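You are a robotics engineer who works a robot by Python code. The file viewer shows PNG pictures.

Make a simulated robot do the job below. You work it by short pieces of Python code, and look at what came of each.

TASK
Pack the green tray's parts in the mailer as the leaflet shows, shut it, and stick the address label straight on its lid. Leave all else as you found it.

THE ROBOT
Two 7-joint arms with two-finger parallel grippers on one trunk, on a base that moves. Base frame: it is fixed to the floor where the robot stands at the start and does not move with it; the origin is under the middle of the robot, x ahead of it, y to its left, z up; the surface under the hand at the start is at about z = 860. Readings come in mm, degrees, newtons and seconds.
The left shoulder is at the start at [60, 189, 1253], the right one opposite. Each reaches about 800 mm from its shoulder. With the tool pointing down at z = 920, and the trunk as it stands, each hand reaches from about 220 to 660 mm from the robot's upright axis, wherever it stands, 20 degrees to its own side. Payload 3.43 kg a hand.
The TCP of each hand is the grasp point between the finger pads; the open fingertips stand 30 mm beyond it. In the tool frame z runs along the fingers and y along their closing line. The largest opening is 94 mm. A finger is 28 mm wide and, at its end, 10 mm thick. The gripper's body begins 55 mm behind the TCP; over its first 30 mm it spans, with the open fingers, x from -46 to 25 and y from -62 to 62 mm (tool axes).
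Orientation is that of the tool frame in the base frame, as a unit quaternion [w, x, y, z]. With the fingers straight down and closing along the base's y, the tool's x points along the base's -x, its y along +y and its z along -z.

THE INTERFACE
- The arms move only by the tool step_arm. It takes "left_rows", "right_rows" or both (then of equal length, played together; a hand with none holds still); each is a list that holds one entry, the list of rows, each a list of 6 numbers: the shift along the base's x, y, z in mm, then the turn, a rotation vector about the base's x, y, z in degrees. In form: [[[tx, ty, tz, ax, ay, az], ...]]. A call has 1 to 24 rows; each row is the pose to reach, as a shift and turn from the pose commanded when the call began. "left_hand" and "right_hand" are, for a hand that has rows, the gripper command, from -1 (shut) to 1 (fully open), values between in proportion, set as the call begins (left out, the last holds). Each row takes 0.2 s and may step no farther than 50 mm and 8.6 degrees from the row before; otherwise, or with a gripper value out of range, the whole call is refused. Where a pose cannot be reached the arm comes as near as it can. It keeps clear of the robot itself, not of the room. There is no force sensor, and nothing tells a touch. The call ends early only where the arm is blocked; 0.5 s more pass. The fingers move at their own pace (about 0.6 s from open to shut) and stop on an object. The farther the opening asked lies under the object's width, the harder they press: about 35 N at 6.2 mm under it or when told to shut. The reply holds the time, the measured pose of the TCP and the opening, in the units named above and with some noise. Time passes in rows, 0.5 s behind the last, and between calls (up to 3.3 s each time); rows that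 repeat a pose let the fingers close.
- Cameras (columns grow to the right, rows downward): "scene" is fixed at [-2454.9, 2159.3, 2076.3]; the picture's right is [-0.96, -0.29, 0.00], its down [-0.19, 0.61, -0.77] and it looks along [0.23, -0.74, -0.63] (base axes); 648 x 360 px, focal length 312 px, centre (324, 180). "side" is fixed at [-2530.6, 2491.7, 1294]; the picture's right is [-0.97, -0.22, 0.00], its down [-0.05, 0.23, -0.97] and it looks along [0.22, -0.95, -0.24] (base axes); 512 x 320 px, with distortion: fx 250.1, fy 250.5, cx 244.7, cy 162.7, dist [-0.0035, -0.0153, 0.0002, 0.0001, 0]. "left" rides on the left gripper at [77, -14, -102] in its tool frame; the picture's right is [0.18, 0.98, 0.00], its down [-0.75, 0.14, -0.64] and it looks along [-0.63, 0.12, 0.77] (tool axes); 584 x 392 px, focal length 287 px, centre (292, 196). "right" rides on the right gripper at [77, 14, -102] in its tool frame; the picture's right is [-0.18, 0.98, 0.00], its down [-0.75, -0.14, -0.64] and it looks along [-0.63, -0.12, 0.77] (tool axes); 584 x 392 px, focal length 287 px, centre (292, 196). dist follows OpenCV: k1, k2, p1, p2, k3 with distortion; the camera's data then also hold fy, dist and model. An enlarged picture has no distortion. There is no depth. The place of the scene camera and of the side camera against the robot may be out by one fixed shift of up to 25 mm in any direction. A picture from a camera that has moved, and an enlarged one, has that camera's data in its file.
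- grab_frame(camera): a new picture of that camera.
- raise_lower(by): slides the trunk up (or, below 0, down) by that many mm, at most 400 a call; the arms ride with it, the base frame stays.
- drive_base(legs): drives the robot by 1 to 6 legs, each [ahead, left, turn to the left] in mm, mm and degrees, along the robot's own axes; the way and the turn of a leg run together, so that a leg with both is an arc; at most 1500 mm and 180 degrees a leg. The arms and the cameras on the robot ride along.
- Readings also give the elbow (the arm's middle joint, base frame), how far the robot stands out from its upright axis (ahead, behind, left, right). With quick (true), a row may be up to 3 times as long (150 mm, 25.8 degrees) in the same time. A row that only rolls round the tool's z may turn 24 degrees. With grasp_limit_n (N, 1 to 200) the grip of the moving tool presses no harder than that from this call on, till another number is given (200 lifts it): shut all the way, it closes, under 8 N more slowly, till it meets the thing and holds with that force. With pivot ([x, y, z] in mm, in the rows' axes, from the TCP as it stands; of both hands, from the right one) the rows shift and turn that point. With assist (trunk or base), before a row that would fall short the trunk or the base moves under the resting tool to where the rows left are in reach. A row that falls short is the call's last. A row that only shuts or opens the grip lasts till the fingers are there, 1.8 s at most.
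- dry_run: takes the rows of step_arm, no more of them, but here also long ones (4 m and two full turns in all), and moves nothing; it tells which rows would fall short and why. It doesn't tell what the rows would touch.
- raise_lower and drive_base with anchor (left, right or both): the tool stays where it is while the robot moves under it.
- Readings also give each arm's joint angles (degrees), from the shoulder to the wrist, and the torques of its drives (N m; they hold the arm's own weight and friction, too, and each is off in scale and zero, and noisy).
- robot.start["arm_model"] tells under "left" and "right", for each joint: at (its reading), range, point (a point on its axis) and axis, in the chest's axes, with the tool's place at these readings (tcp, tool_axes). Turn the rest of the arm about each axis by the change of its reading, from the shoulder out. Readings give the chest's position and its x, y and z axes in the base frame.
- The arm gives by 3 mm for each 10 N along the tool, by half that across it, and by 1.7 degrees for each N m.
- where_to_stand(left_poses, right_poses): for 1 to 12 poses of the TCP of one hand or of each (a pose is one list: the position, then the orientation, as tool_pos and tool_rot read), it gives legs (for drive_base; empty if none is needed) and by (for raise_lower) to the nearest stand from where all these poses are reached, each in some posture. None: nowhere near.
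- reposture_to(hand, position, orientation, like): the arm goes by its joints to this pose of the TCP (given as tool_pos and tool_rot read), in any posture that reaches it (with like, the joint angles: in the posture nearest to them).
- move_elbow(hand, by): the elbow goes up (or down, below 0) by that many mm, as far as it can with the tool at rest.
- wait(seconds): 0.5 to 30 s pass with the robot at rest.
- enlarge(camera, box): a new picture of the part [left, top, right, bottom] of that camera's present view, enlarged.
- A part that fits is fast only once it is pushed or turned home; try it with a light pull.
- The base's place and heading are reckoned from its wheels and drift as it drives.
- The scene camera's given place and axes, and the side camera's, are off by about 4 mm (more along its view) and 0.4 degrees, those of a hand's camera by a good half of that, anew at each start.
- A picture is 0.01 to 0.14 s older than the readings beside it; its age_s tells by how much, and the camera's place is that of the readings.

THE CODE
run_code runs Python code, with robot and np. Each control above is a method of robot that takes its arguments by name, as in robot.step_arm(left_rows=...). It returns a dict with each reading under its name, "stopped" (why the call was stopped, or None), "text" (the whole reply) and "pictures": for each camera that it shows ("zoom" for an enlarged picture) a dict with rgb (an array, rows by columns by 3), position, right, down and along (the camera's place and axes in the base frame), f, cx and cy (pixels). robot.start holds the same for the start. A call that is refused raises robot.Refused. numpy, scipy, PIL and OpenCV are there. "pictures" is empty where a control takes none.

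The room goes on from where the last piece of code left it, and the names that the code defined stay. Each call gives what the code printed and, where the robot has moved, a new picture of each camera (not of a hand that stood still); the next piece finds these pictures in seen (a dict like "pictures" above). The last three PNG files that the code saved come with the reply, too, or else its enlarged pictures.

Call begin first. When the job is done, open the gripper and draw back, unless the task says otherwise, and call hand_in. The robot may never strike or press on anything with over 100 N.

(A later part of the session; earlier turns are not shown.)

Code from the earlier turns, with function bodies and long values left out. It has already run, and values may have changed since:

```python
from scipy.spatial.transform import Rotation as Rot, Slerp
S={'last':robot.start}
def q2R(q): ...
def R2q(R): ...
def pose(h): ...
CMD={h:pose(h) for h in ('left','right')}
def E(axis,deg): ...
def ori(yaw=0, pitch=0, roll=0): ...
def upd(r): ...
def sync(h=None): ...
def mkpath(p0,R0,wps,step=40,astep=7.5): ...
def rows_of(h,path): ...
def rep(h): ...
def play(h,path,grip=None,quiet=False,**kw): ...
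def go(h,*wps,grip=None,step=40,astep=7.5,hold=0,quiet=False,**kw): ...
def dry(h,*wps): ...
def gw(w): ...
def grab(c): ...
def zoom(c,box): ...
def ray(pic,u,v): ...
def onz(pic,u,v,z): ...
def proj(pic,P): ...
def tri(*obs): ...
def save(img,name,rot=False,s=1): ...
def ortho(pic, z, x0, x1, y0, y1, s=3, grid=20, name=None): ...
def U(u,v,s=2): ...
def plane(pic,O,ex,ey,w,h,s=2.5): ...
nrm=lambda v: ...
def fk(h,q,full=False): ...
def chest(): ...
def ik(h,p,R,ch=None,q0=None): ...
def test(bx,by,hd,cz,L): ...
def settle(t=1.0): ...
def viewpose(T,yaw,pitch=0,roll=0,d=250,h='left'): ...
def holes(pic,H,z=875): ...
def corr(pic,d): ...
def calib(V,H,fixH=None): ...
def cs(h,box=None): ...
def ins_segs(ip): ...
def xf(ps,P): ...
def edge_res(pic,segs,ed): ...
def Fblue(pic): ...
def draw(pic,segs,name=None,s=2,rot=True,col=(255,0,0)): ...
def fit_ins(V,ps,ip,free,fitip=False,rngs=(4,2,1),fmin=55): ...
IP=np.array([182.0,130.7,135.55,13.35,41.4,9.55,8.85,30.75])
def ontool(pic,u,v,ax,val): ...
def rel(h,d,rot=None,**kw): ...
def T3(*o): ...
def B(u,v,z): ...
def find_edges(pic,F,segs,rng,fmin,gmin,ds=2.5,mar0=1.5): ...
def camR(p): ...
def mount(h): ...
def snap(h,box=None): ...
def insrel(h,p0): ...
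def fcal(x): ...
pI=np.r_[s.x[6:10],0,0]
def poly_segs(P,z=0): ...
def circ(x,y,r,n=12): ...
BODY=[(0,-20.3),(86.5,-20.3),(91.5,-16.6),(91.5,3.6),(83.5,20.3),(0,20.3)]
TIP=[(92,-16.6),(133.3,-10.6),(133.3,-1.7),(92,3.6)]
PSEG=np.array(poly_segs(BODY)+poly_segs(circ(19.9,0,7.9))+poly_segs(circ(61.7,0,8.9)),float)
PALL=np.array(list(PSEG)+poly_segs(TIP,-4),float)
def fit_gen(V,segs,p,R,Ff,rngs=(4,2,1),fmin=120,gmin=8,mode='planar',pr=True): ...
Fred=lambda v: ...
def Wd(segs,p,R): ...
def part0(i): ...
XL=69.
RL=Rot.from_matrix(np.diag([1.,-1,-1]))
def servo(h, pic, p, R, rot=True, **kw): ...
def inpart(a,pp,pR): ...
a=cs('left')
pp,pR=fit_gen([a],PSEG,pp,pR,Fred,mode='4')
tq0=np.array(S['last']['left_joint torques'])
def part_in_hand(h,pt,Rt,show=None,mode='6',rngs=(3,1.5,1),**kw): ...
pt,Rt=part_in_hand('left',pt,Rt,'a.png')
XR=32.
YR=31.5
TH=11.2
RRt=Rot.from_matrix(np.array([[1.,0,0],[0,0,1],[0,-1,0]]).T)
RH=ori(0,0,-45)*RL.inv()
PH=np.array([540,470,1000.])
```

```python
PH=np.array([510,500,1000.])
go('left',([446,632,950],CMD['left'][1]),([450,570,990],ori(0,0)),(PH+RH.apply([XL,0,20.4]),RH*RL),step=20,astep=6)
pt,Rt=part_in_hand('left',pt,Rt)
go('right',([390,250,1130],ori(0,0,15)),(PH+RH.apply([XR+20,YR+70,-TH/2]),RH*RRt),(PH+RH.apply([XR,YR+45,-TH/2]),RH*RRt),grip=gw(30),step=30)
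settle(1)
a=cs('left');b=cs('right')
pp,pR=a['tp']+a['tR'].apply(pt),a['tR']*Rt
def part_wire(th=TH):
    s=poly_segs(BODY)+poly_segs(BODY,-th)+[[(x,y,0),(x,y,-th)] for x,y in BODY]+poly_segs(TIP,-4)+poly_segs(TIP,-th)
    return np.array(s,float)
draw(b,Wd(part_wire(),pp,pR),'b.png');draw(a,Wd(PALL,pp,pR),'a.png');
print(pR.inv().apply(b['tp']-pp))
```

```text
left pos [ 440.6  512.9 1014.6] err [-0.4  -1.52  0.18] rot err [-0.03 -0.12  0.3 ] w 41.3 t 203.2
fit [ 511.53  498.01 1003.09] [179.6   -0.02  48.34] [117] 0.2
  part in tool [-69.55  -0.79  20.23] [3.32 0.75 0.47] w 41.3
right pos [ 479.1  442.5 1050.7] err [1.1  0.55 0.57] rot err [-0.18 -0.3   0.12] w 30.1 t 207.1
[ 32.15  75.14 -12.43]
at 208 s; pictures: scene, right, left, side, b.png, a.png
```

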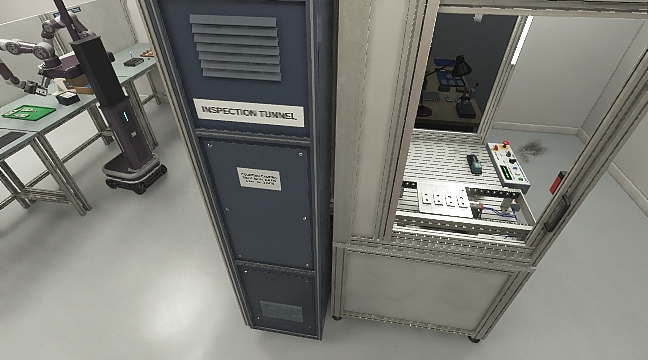

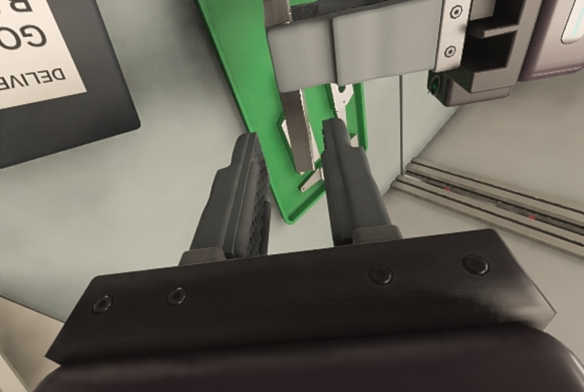

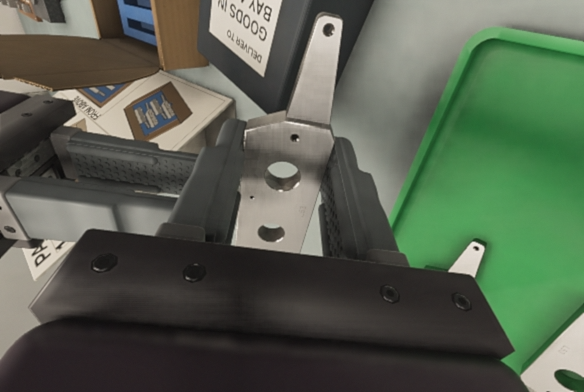

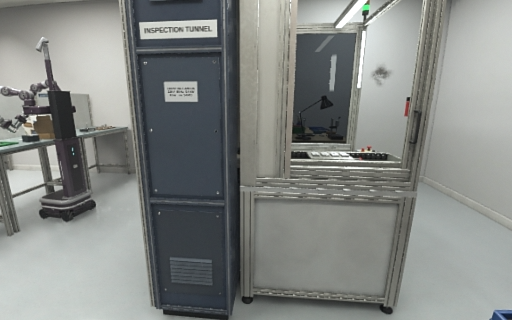

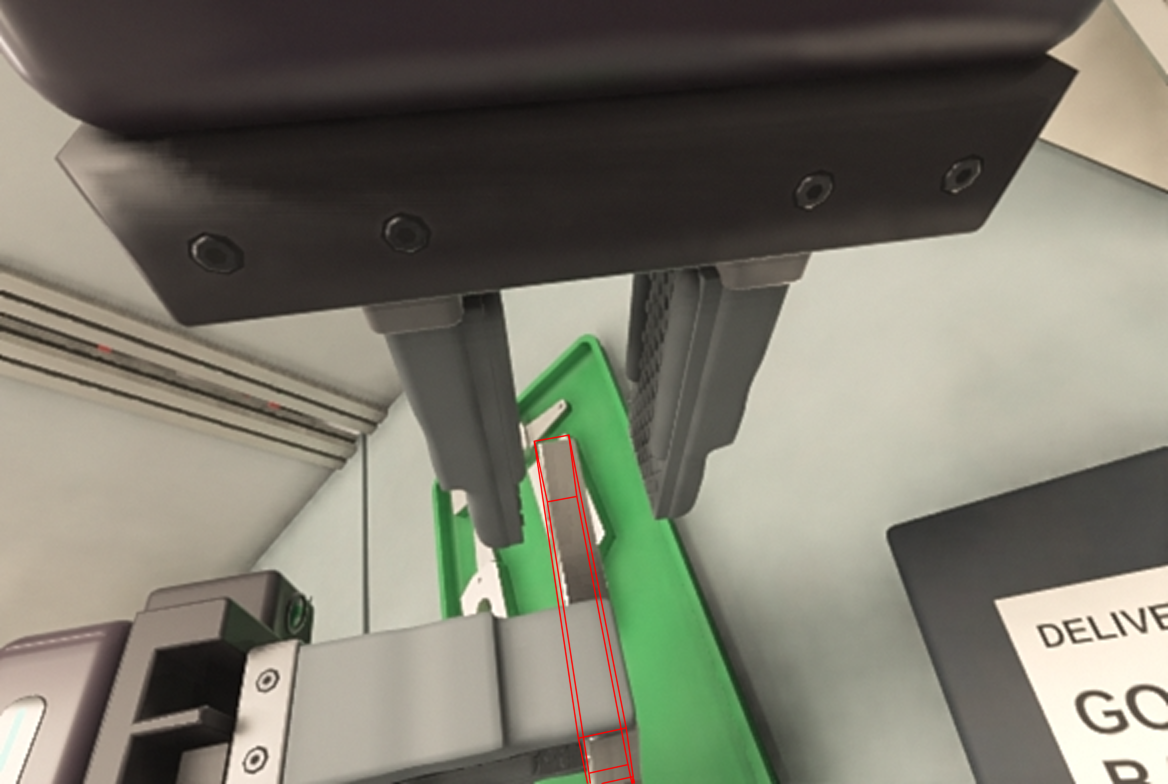

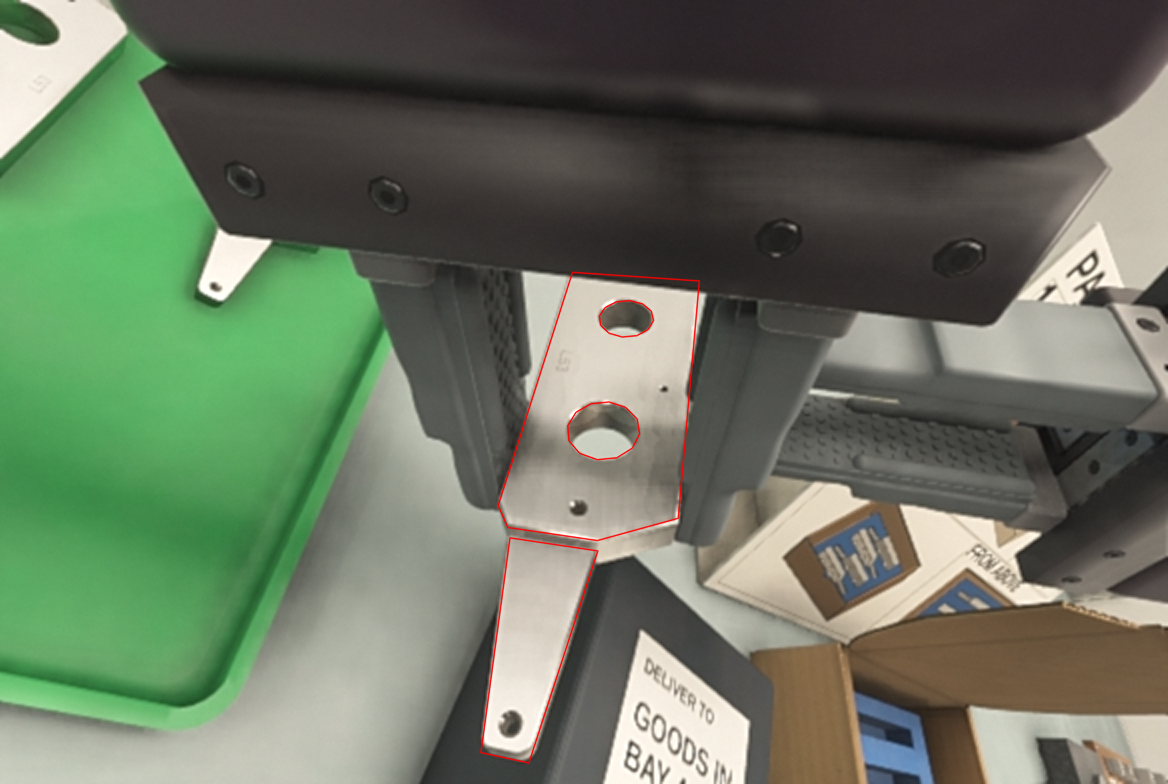

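```python
pt,Rt=np.array([-70,-0.3,20.3]),RL
pp,pR=a['tp']+a['tR'].apply(pt),a['tR']*Rt
print(pR.inv().apply(b['tp']-pp))
go('right',(PH+RH.apply([XR,YR+22,-TH/2]),RH*RRt),step=10);settle(1)
b=cs('right',[210,30,400,190]);a=cs('left')
pp,pR=a['tp']+a['tR'].apply(pt),a['tR']*Rt
print(pR.inv().apply(b['tp']-pp))
save(b,'b.png',True,2)
```

```text
[33.35 75.95 -7.56]
right pos [ 477.7  458.8 1033.7] err [-0.3   0.59 -0.17] rot err [-0.18 -0.3   0.12] w 30.1 t 209.2
[32.11 53.59 -6.13]
at 210 s; pictures: scene, right, side, b.png
```

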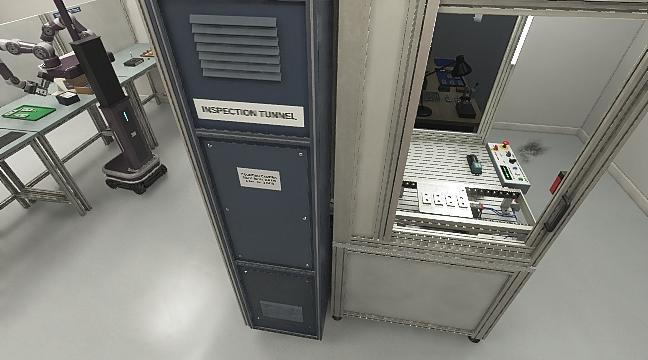

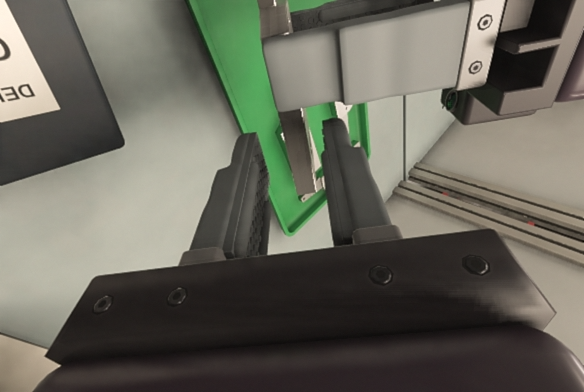

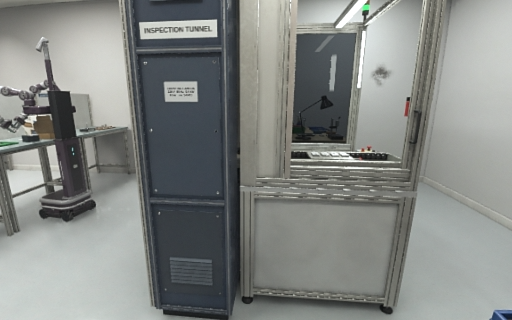

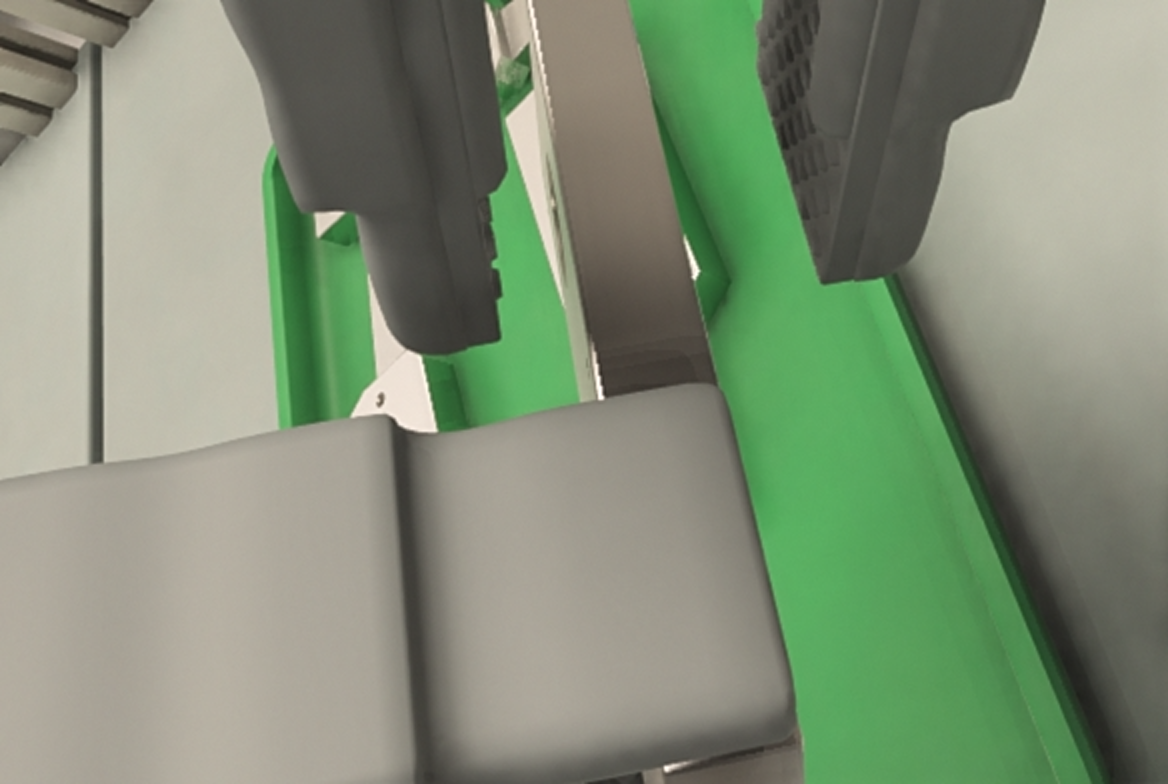

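```python
for uv in [(530,2),(597,398),(631,2),(718,385)]: print(ontool(b,*U(*uv),2,32.4))
```

```text
[-28.75   7.56  32.4 ]
[19.9   7.58 32.4 ]
[-26.61  -4.01  32.4 ]
[20.74 -3.98 32.4 ]
at 210 s; pictures: none, as the robot has not moved
```

```python
TH=11.6;YR=33.2;ZH=-3.8
go('right',(PH+RH.apply([XR,YR+20,ZH]),RH*RRt),(PH+RH.apply([XR,YR,ZH]),RH*RRt),step=7);settle(.5)
rel('right',[0,0,0],grip=-1,hold=4)
a=cs('left');b=cs('right');save(a,'a.png',True,2)
print(S['last']['left_gripper_width'],S['last']['right_gripper_width'])
```

```text
right pos [ 477.6  475.  1020.8] err [-0.4   1.16  0.01] rot err [-0.18 -0.04  0.11] w 30.1 t 211.3
right pos [ 478.2  474.1 1021. ] err [0.2  0.26 0.21] rot err [-0.33 -0.19  0.17] w 11.1 t 213.2
41.3 11.1
at 213 s; pictures: scene, right, side, a.png
```

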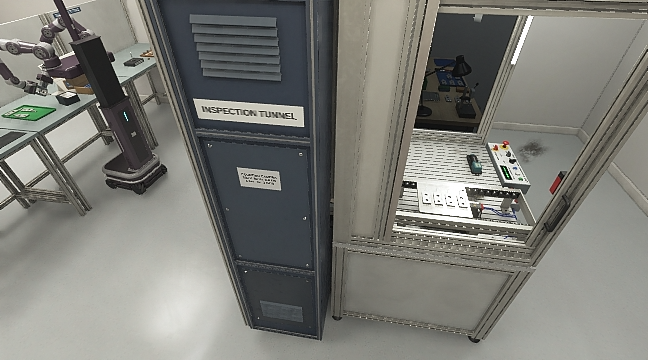

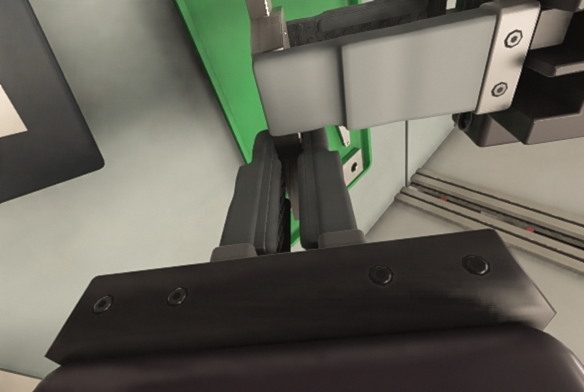

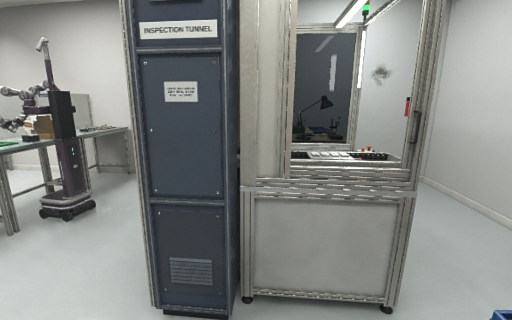

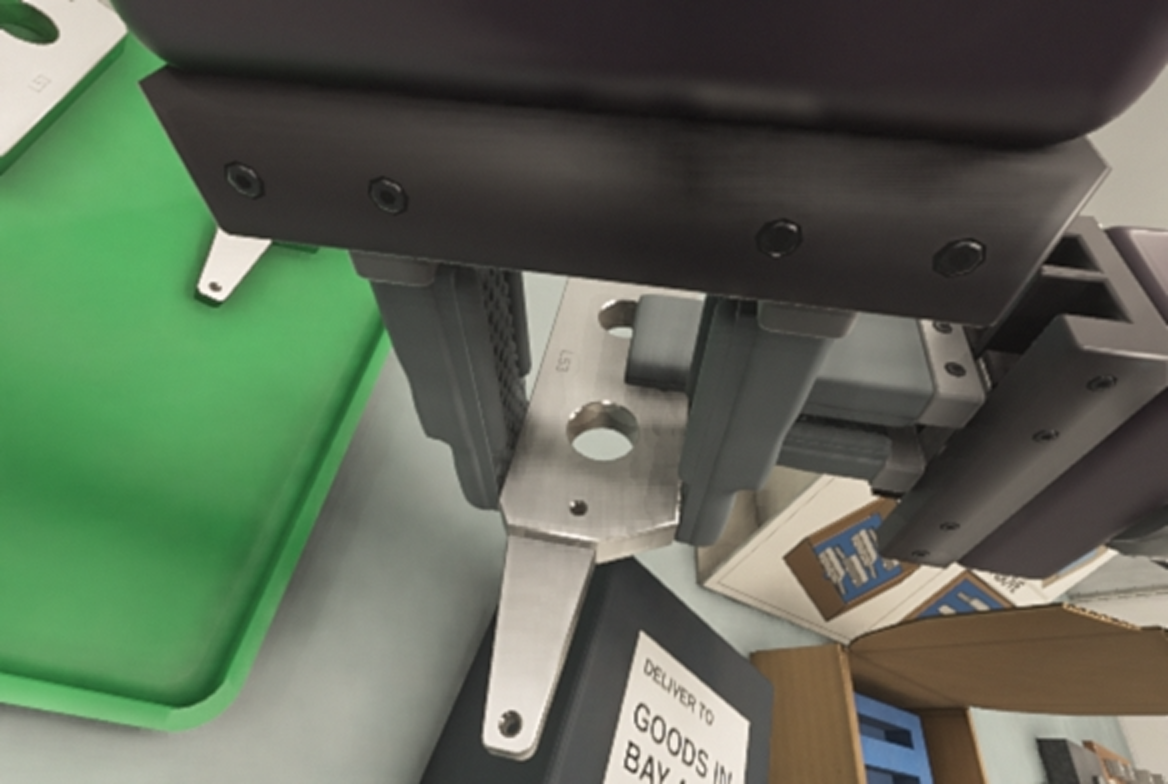

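```python
rel('left',[0,0,0],grip=gw(64),hold=3)
go('left',(PH+RH.apply([XL,0,75]),RH*RL),step=15)
go('left',(PH+RH.apply([85,-15,90]),RH*RL),grip=1,hold=1);settle(1)
a=cs('left',[150,0,440,215]);b=cs('right',[170,0,430,175])
ptR=-RRt.inv().apply([XR,YR,-TH/2]);RtR=RRt.inv()
pp,pR=b['tp']+b['tR'].apply(ptR),b['tR']*RtR
draw(b,Wd(part_wire(TH),pp,pR),'b.png');draw(a,Wd(PALL,pp,pR),'a.png');save(b,'c.png',True,2)
```

```text
left pos [ 440.4  514.9 1013.8] err [-0.6   0.48 -0.62] rot err [-0.18  0.02 -0.26] w 64.1 t 215.0
left pos [ 440.   552.6 1054.1] err [-1.   -0.43  1.07] rot err [ 0.08 -0.15 -0.06] w 64.1 t 216.3
left pos [ 424.9  572.9 1053.1] err [-0.1  -1.35  0.07] rot err [0.08 0.   0.  ] w 93.8 t 217.2
at 218 s; pictures: scene, left, side, b.png, a.png, c.png
```

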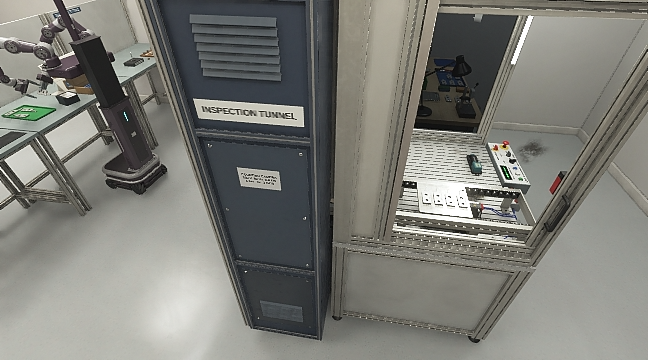

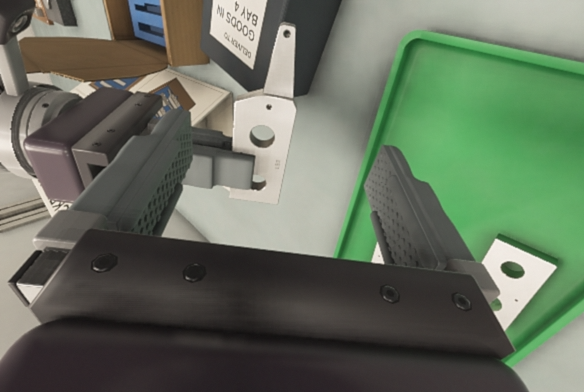

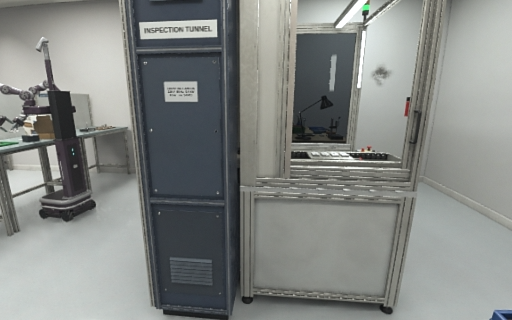

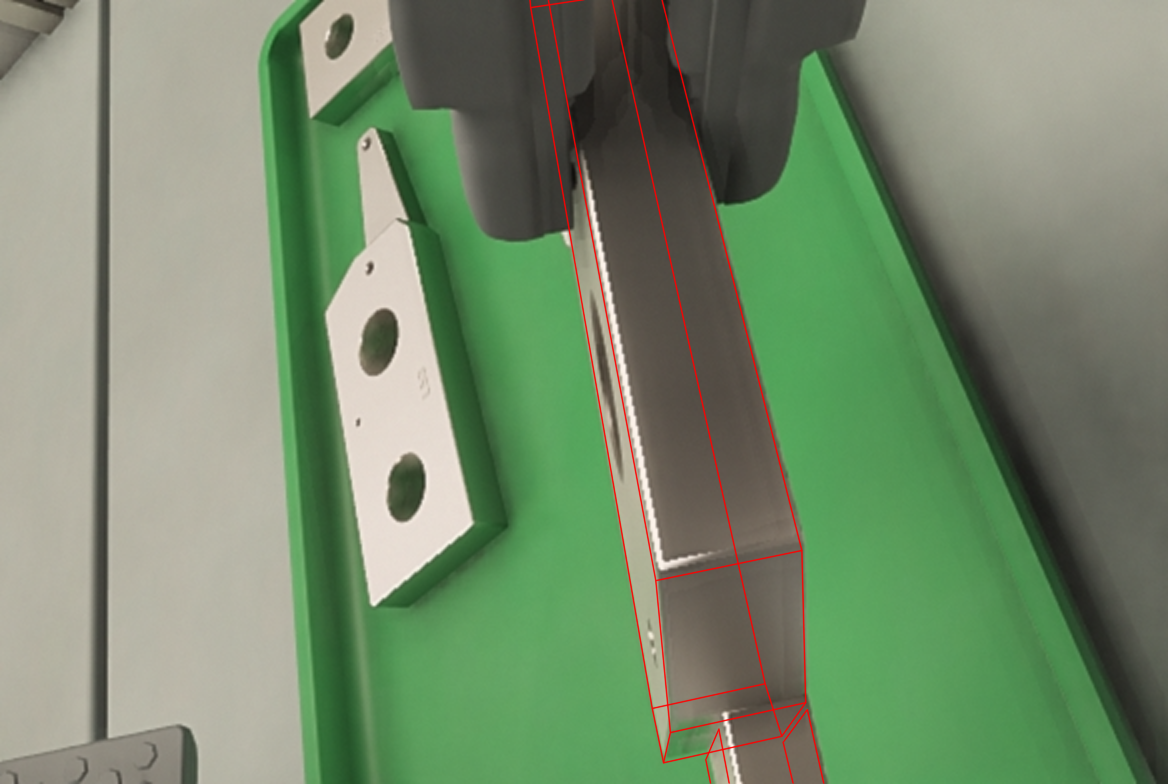

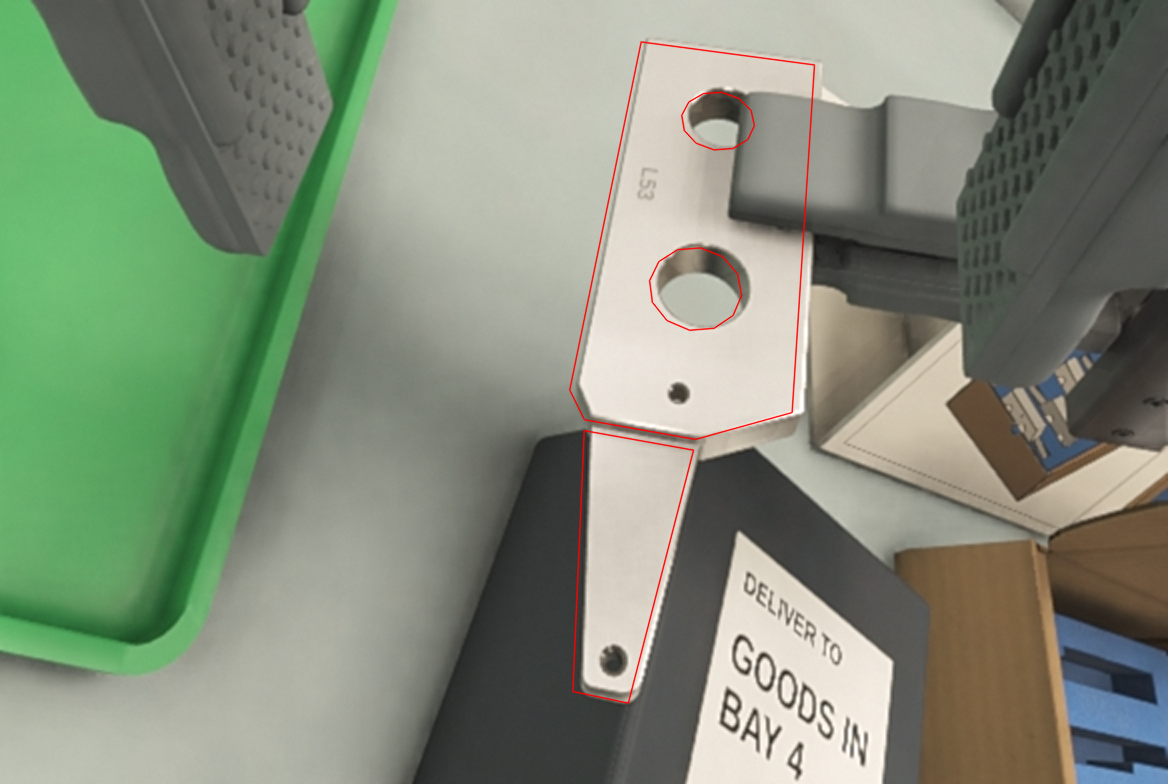

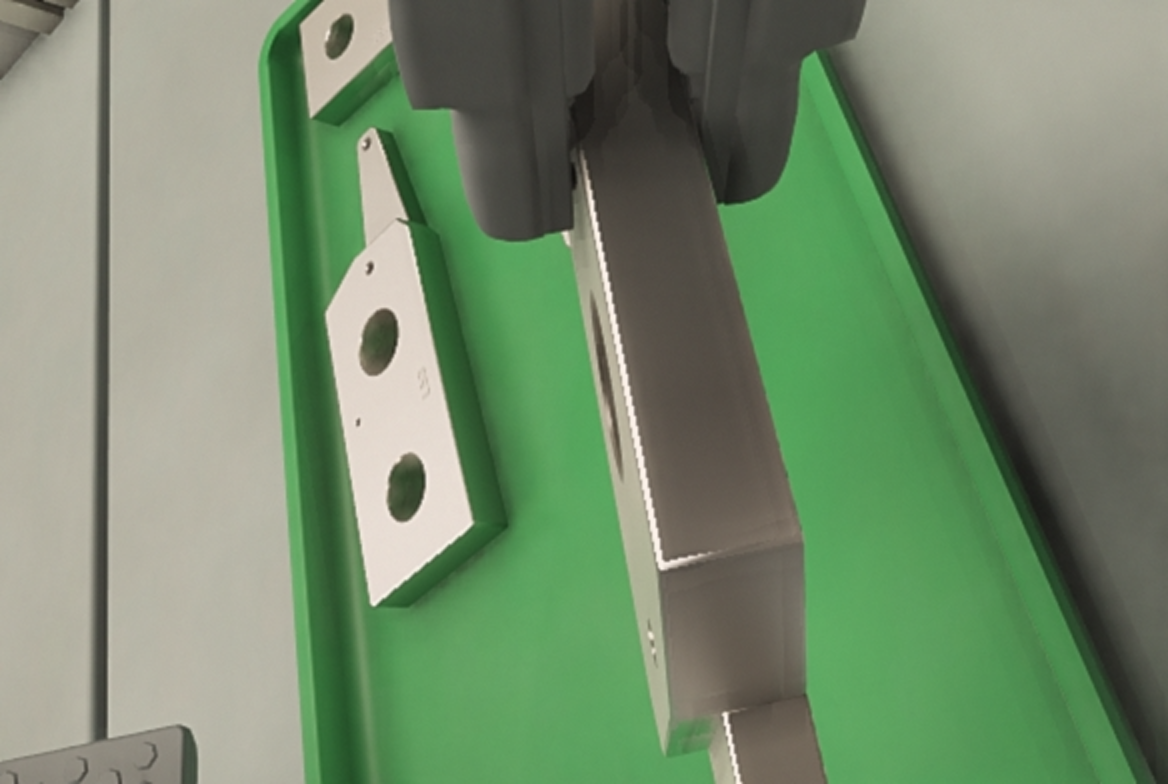

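```python
go('left',([470,640,1080],ori(0,0,-20)),([520,640,1040],ori(9,0)))
def slot_tool(pI,k,h,xo=33.0):
    # tool pose with the part's bottom edge h above the insert's top, over slot k
    RI=E('z',pI[3]);s=1 if k%2 else -1
    Y=[1.5,.5,-.5,-1.5][k]*IP[7]
    p=pI[:3]+RI.apply([-s*xo,Y,h+54.0])
    R=ori(pI[3]+(180 if s>0 else 0),0)
    return p,R
k=3
p,R=slot_tool(pI,k,55);print(p,R.as_matrix())
go('right',([450,440,1060],ori(0,0,25)),([420,400,1070],ori(20,0)),([400,330,1060],ori(70,0)),(B(-46,190,1030),R),(p,R),step=20,astep=6)
settle(1)
b=cs('right');pI2,_=fit_ins([b],pI,IP,[0,1,2,3],fmin=40)
draw(b,xf(pI2,ins_segs(IP)),'a.png');
```

```text
STOP None | time: 220.1
left_tool_pos: [509.5, 640.0, 1047.6]
left_tool_rot: [0.003, -0.064, 0.997, -0.033]
left_gripper_width: 93.8
left_joint angles: [23.0, 61.2, -14.4, 121.7, -162.9, -12.9, 147.5]
left_joint torques: [-0.15, -16.33, -5.45, -1.41, -0.07, -0.16, -0.01]
left_elbow: [424.4, 619.0, 1515.8]
left hand out of reach, approached as far as the arm can: row 7 (row 7: joint 5 at its end (1 is at the shoulder); short by 12.0 mm and 4.0 degrees)
right_tool_pos: [478.6, 473.7, 1021.3]
right_tool_rot: [0.002, -0.001, 0.925, 0.38]
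right_gripper_width: 11.0
right_joint angles: [-32.8, 36.2, 67.0, 56.9, 
left pos [ 509.5  640.  1047.6] err [-10.5   0.    7.6] rot err [-3.75 -0.64 -1.65] w 93.8 t 220.1
[ 385.41  120.26 1003.96] [[ 0.14 -0.99  0.  ]
 [-0.99 -0.14  0.  ]
 [-0.    0.   -1.  ]]
STOP None | time: 223.0
left_tool_pos: [509.0, 640.1, 1047.2]
left_tool_rot: [0.003, -0.064, 0.997, -0.033]
left_gripper_width: 93.8
left_joint angles: [23.0, 61.4, -14.8, 122.0, -162.7, -12.8, 147.2]
left_joint torques: [0.44, -16.88, -5.52, -1.49, 0.02, -0.09, -0.02]
left_elbow: [424.4, 619.0, 1515.8]
right_tool_pos: [429.6, 412.0, 1067.7]
right_tool_rot: [0.0, -0.122, 0.99, 0.069]
right_gripper_width: 11.0
right_joint angles: [-43.9, 50.4, 0.3, 115.9, -142.6, -10.4, 173.2]
right_joint torques: [-0.31, -13.58, -7.53, -2.51, 0.11, 0.1, 0.02]
right_elbow: [361.9, 315.3, 1527.8]
right hand out of reach, ap
right pos [ 429.6  412.  1067.7] err [ 64.69 138.21  37.7 ] rot err [  5.69   6.53 -83.66] w 11.0 t 223.0
ins [436.37  93.9  895.31 -81.67   0.     0.  ] n [2] med 0.0
at 224 s; pictures: scene, right, left, side, a.png
```

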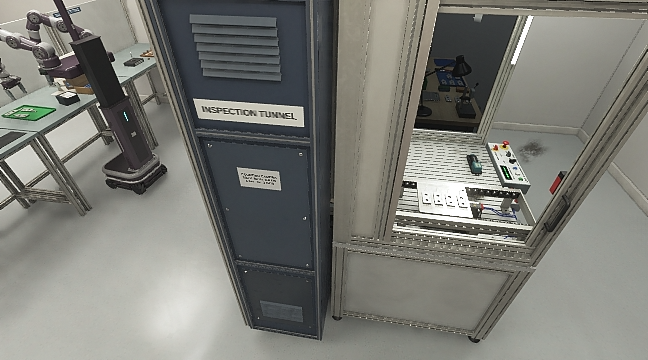

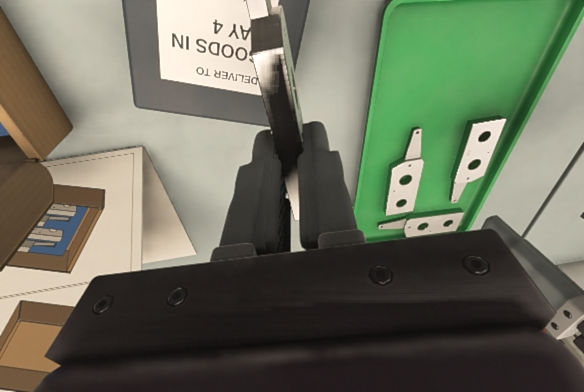

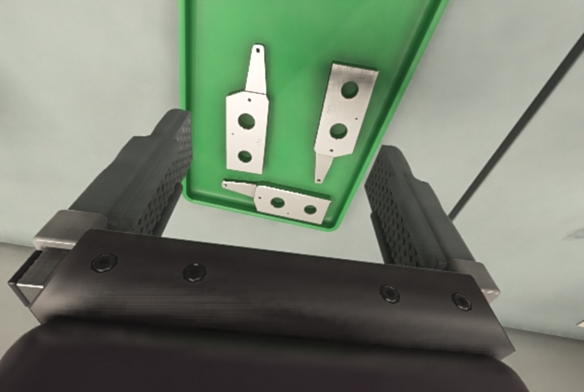

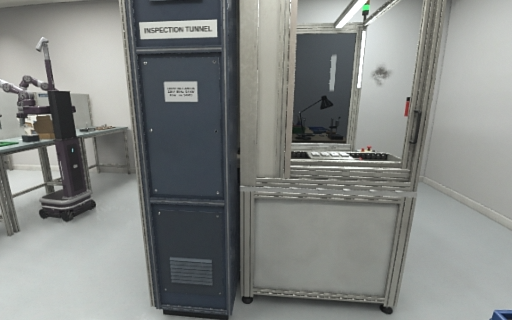

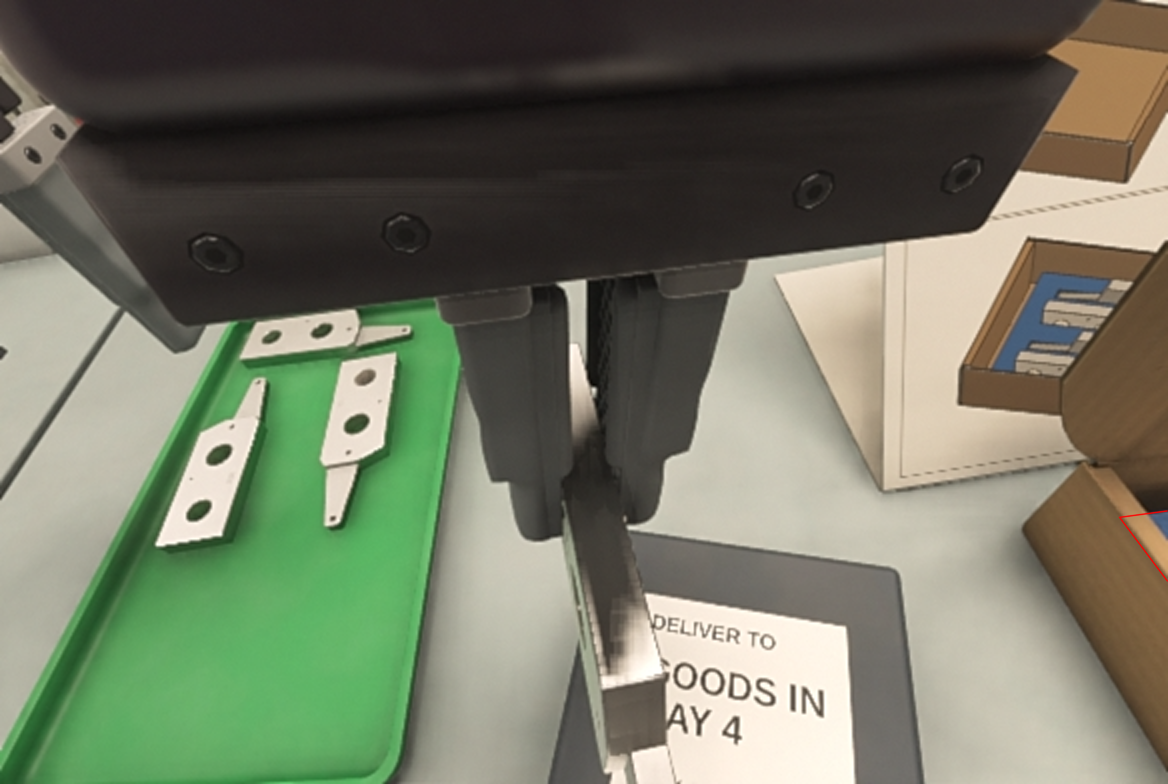

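```python
def like_for(h,p,R,q5=0,q6=20):
    c,Rc=chest();hd=np.degrees(np.arctan2(Rc[1,0],Rc[0,0]))
    sh=c+Rc@np.array([60,189 if h=='left' else -189,0]);az=np.degrees(np.arctan2(p[1]-sh[1],p[0]-sh[0]))-hd
    best=None;qc=S['last'][h+'_joint angles']
    for q7 in(-130,-45,45,130):
        q,e=ik(h,p,R,q0=[az if h=='left' else -az,45,30,85,q5,q6,q7])
        sc=e*10+abs(q[4]-q5)*0.1
        if best is None or sc<best[0]: best=(sc,q,e)
    return best[1],best[2]
def repost(h,p,R,like=None,**kw):
    if like is None:
        like,e=like_for(h,p,R,**kw);print('like',np.round(like),e)
    r=upd(robot.reposture_to(hand=h,position=[float(x) for x in p],orientation=[float(x) for x in R2q(R)],like=[float(x) for x in like]))
    CMD[h]=(np.array(p,float),R);rep(h);print(r['stopped'],r[h+'_joint angles'])
    if np.linalg.norm(pose(h)[0]-p)>6: sync(h);print(r['text'])
repost('left',[530,680,1070],ori(9,0))
repost('right',[440,410,1080],ori(20,0))
```

```text
like [ 26.  38.  29.  89.   0.  24. -17.] 0.0
left pos [ 529.4  680.7 1068.9] err [-0.6  0.7 -1.1] rot err [-0.11 -0.01  0.18] w 93.8 t 227.5
None [25.2, 66.3, -27.5, 120.9, -0.1, 20.2, -16.0]
like [-46.  35.  29.  92.  -0.  23.  26.] 0.0
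Traceback (most recent call last):
  File "code55", line 18, in <module>
    repost('right',[440,410,1080],ori(20,0))
    ~~~~~~^^^^^^^^^^^^^^^^^^^^^^^^^^^^^^^^^^
  File "code55", line 14, in repost
    r=upd(robot.reposture_to(hand=h,position=[float(x) for x in p],orientation=[float(x) for x in R2q(R)],like=[float(x) for x in like]))
          ~~~~~~~~~~~~~~~~~~^^^^^^^^^^^^^^^^^^^^^^^^^^^^^^^^^^^^^^^^^^^^^^^^^^^^^^^^^^^^^^^^^^^^^^^^^^^^^^^^^^^^^^^^^^^^^^^^^^^^^^^^^^^^
Refused: it found no way there; nothing moved
at 228 s; pictures: scene, left, side
```

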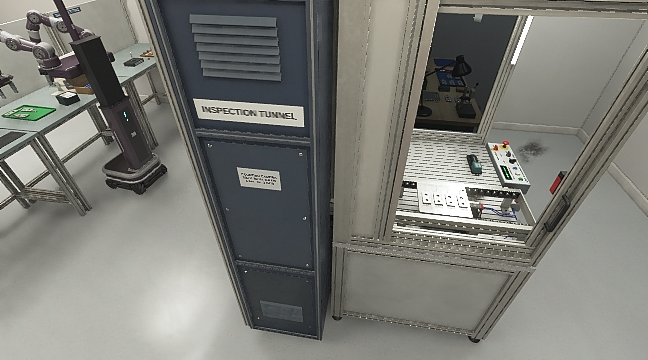

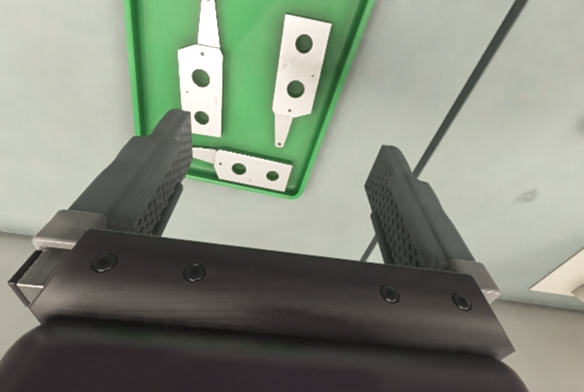

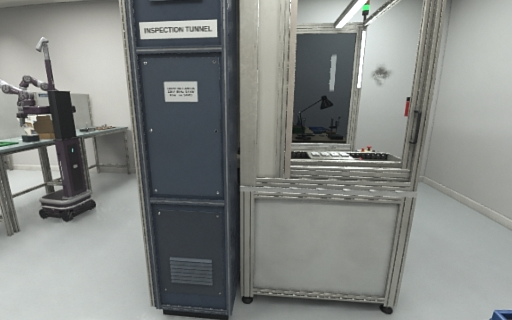

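```python
go('right',([440,410,1085],ori(0,0,15)));print(S['last']['right_joint angles'])
try: repost('right',[440,400,1090],ori(10,0))
except robot.Refused as e: print(e)
```

```text
right pos [ 440.2  410.6 1084.5] err [ 0.2  0.6 -0.5] rot err [-0.05 -0.07 -0.36] w 11.0 t 228.6
[-40.1, 42.0, 10.8, 113.7, -106.3, -11.7, 148.1]
like [-45.  33.  29.  95.  -0.  23.  35.] 0.0
it found no way there; nothing moved
at 229 s; pictures: scene, right, side
```

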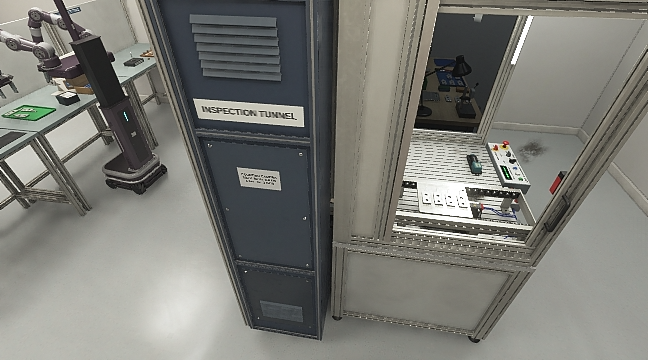

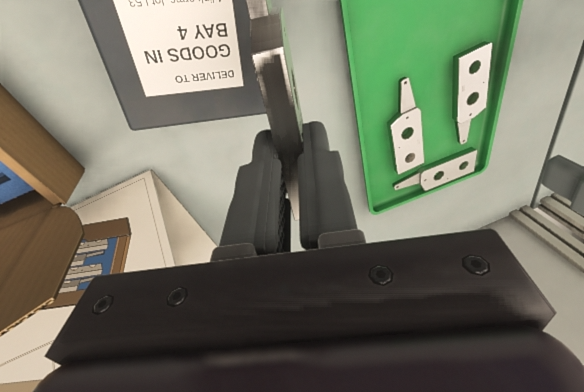

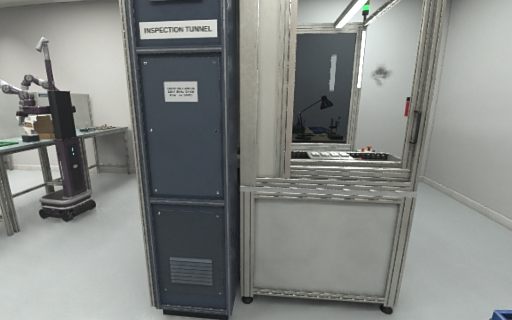

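```python
def azim(h,p):
    c,Rc=chest();sh=c+Rc@np.array([60,189 if h=='left' else -189,0]);return np.degrees(np.arctan2(p[1]-sh[1],p[0]-sh[0]))
def lean(h,p,deg,yaw):
    az=azim(h,p);return E('z',az)*E('y',-deg)*E('z',-az)*ori(yaw,0)
def J(h): print(h,S['last'][h+'_joint angles'])
p=np.array([440,400,1080.])
go('right',(p,lean('right',p,25,10)),step=20,astep=5);J('right')
```

```text
right pos [ 438.8  401.3 1078.6] err [-1.2  1.3 -1.4] rot err [ 0.19 -0.04  0.02] w 11.0 t 230.0
right [-44.8, -5.2, 87.9, 72.2, -73.8, -0.2, 109.0]
at 230 s; pictures: scene, right, side
```

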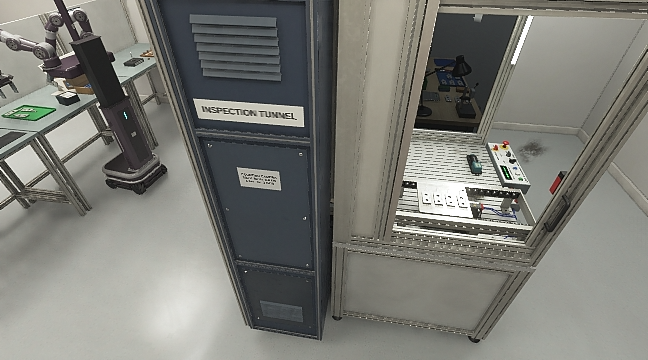

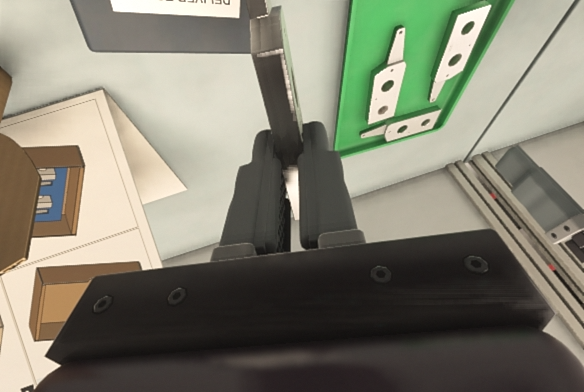

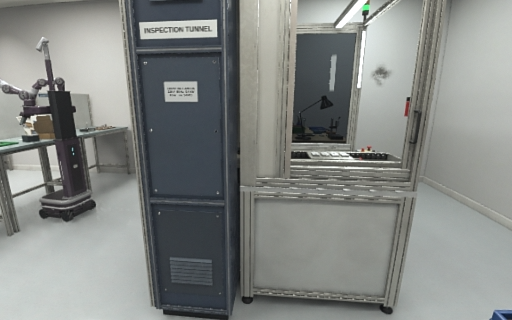

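```python
go('right',(p,lean('right',p,38,10)),step=20,astep=4);J('right')
go('right',(p,lean('right',p,0,10)),step=20,astep=5);J('right')
```

```text
right pos [ 438.9  401.6 1078.4] err [-1.1  1.6 -1.6] rot err [-0.02  0.17 -0.14] w 11.0 t 232.3
right [-45.2, -4.6, 90.4, 78.6, 1.1, -22.3, 34.5]
right pos [ 438.7  401.2 1078.2] err [-1.3  1.2 -1.8] rot err [ 0.02 -0.23 -0.13] w 11.0 t 234.4
right [-45.0, 19.5, 62.4, 68.6, -0.3, 29.2, 35.5]
at 234 s; pictures: scene, right, side
```

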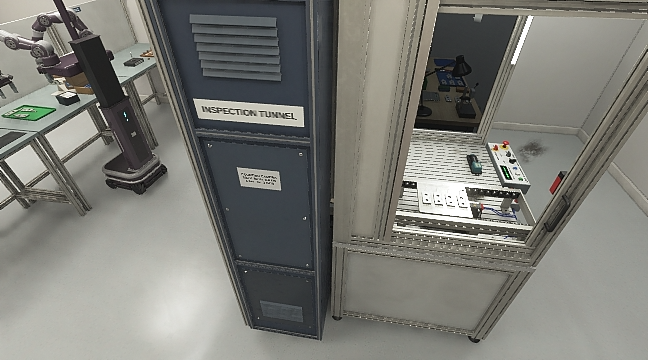

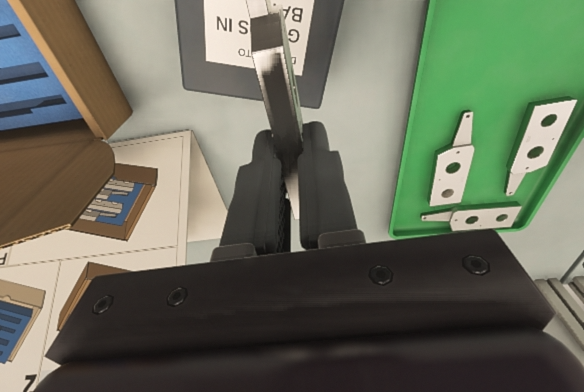

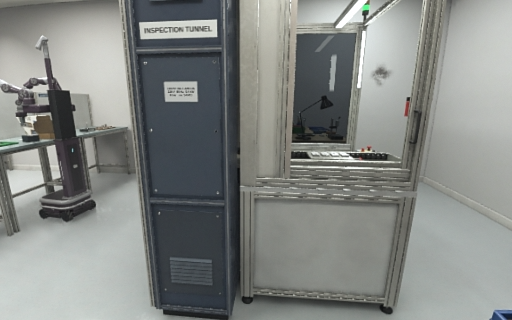

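```python
_play=play
def play(h,path,grip=None,quiet=False,**kw):
    r=_play(h,path,grip,quiet,**kw)
    if not S['ok']: J(h); raise RuntimeError('move stopped')
    return r
k=3
p,R=slot_tool(pI,k,55)
go('right',([400,330,1060],ori(70,0)),(B(-46,190,1030),R),(p,R),step=20,astep=6);J('right')
settle(1)
b=cs('right');pI2,_=fit_ins([b],pI,IP,[0,1,2,3],fmin=40)
draw(b,xf(pI2,ins_segs(IP)),'a.png');
```

```text
right pos [ 382.3  119.4 1002.8] err [-3.11 -0.86 -1.16] rot err [ 0.14  0.33 -0.15] w 11.0 t 239.4
right [3.1, 11.4, 82.7, 87.9, -5.9, -1.7, -94.7]
ins [434.43  94.02 892.65 -82.08   0.     0.  ] n [338] med 0.07
at 240 s; pictures: scene, right, side, a.png
```

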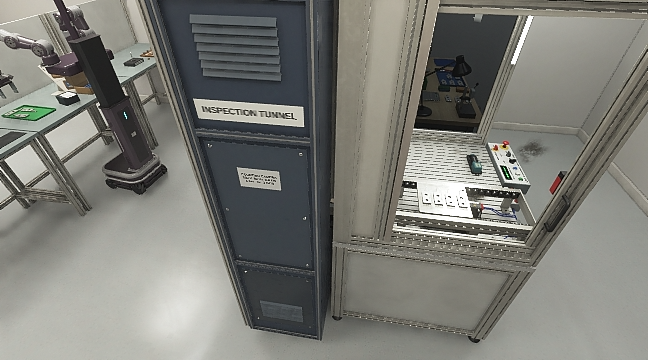

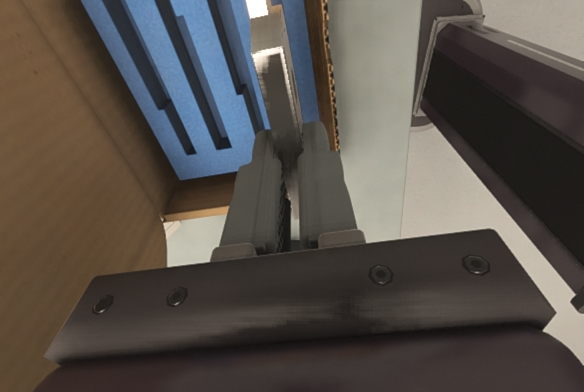

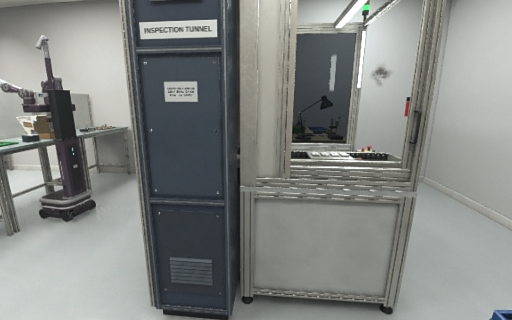

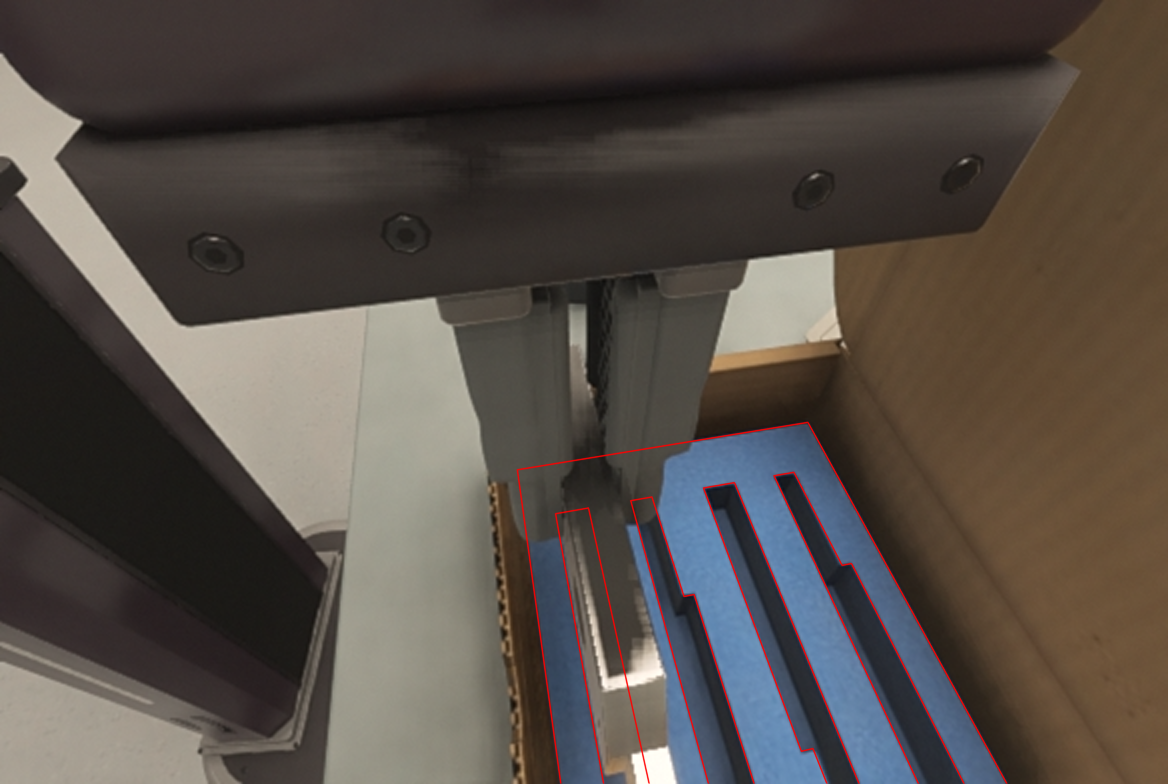

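```python
def slot_err(k,pI,xo,h='right'):
    b=cs(h);p2,_=fit_ins([b],pI,IP,[0,1,2,3],fmin=35)
    p,R=slot_tool(p2,k,0,xo)
    e=R.inv().apply(b['tp']-p);er=np.degrees((b['tR']*R.inv()).as_rotvec())
    print('   along %.2f across %.2f h %.2f  rot'%(e[0],e[1],-e[2]),er)
    return b,p2,e,er
def align(k,pI,hgt,xo=33.0,n=4,tol=0.3):
    for i in range(n+1):
        b,pI,e,er=slot_err(k,pI,xo)
        if (abs(e[0])<tol and abs(e[1])<tol and abs(-e[2]-hgt)<1 and abs(er[2])<0.2) or i==n: break
        p,R=slot_tool(pI,k,hgt,xo);pc,Rc=CMD['right']
        go('right',(pc+p-b['tp'],E('z',-er[2])*Rc),step=10,quiet=True);settle(1)
    return b,pI,e
b,pI,e=align(3,pI2,12,n=1)
b,pI,e=align(3,pI,4)
J('right')
b=cs('right',[170,0,430,175]);
ptR=-RRt.inv().apply([XR+1,YR,-TH/2])
pp,pR=b['tp']+b['tR'].apply(ptR),b['tR']*RtR
draw(b,np.r_[xf(pI,ins_segs(IP))],'a.png');draw(b,Wd(part_wire(TH),pp,pR),'b.png');
```

```text
ins [434.42  93.99 892.68 -82.1    0.     0.  ] n [378] med 0.08 
   along 0.22 across 2.75 h 56.52  rot [ 0.08  0.17 -0.32]
ins [433.65  95.16 892.1  -82.15   0.     0.  ] n [324] med 0.06 
   along 0.16 across -1.49 h 12.90  rot [0.09 0.42 0.19]
ins [433.65  95.15 892.1  -82.16   0.     0.  ] n [325] med 0.06 
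   along 0.16 across -1.50 h 12.90  rot [0.09 0.42 0.19]
ins [436.08  94.17 892.71 -82.03   0.     0.  ] n [322] med 0.07 
   along -0.38 across 0.25 h 3.65  rot [-0.02  0.34  0.12]
ins [435.6   94.58 891.97 -82.03   0.     0.  ] n [325] med 0.06 
   along 0.40 across 0.04 h 3.76  rot [ 0.03  0.39 -0.35]
ins [435.65  94.25 893.07 -82.06   0.     0.  ] n [320] med 0.07 
   along -0.40 across -0.41 h 3.92  rot [0.21 0.01 0.17]
ins [435.04  93.81 892.73 -81.98   0.     0.  ] n [322] med 0.06 
   along -0.66 across 0.55 h 3.80  rot [ 0.16 -0.06  0.15]
right [2.6, 28.2, 81.7, 77.1, -1.2, -7.1, -99.4]
at 250 s; pictures: scene, right, side, a.png, b.png
```

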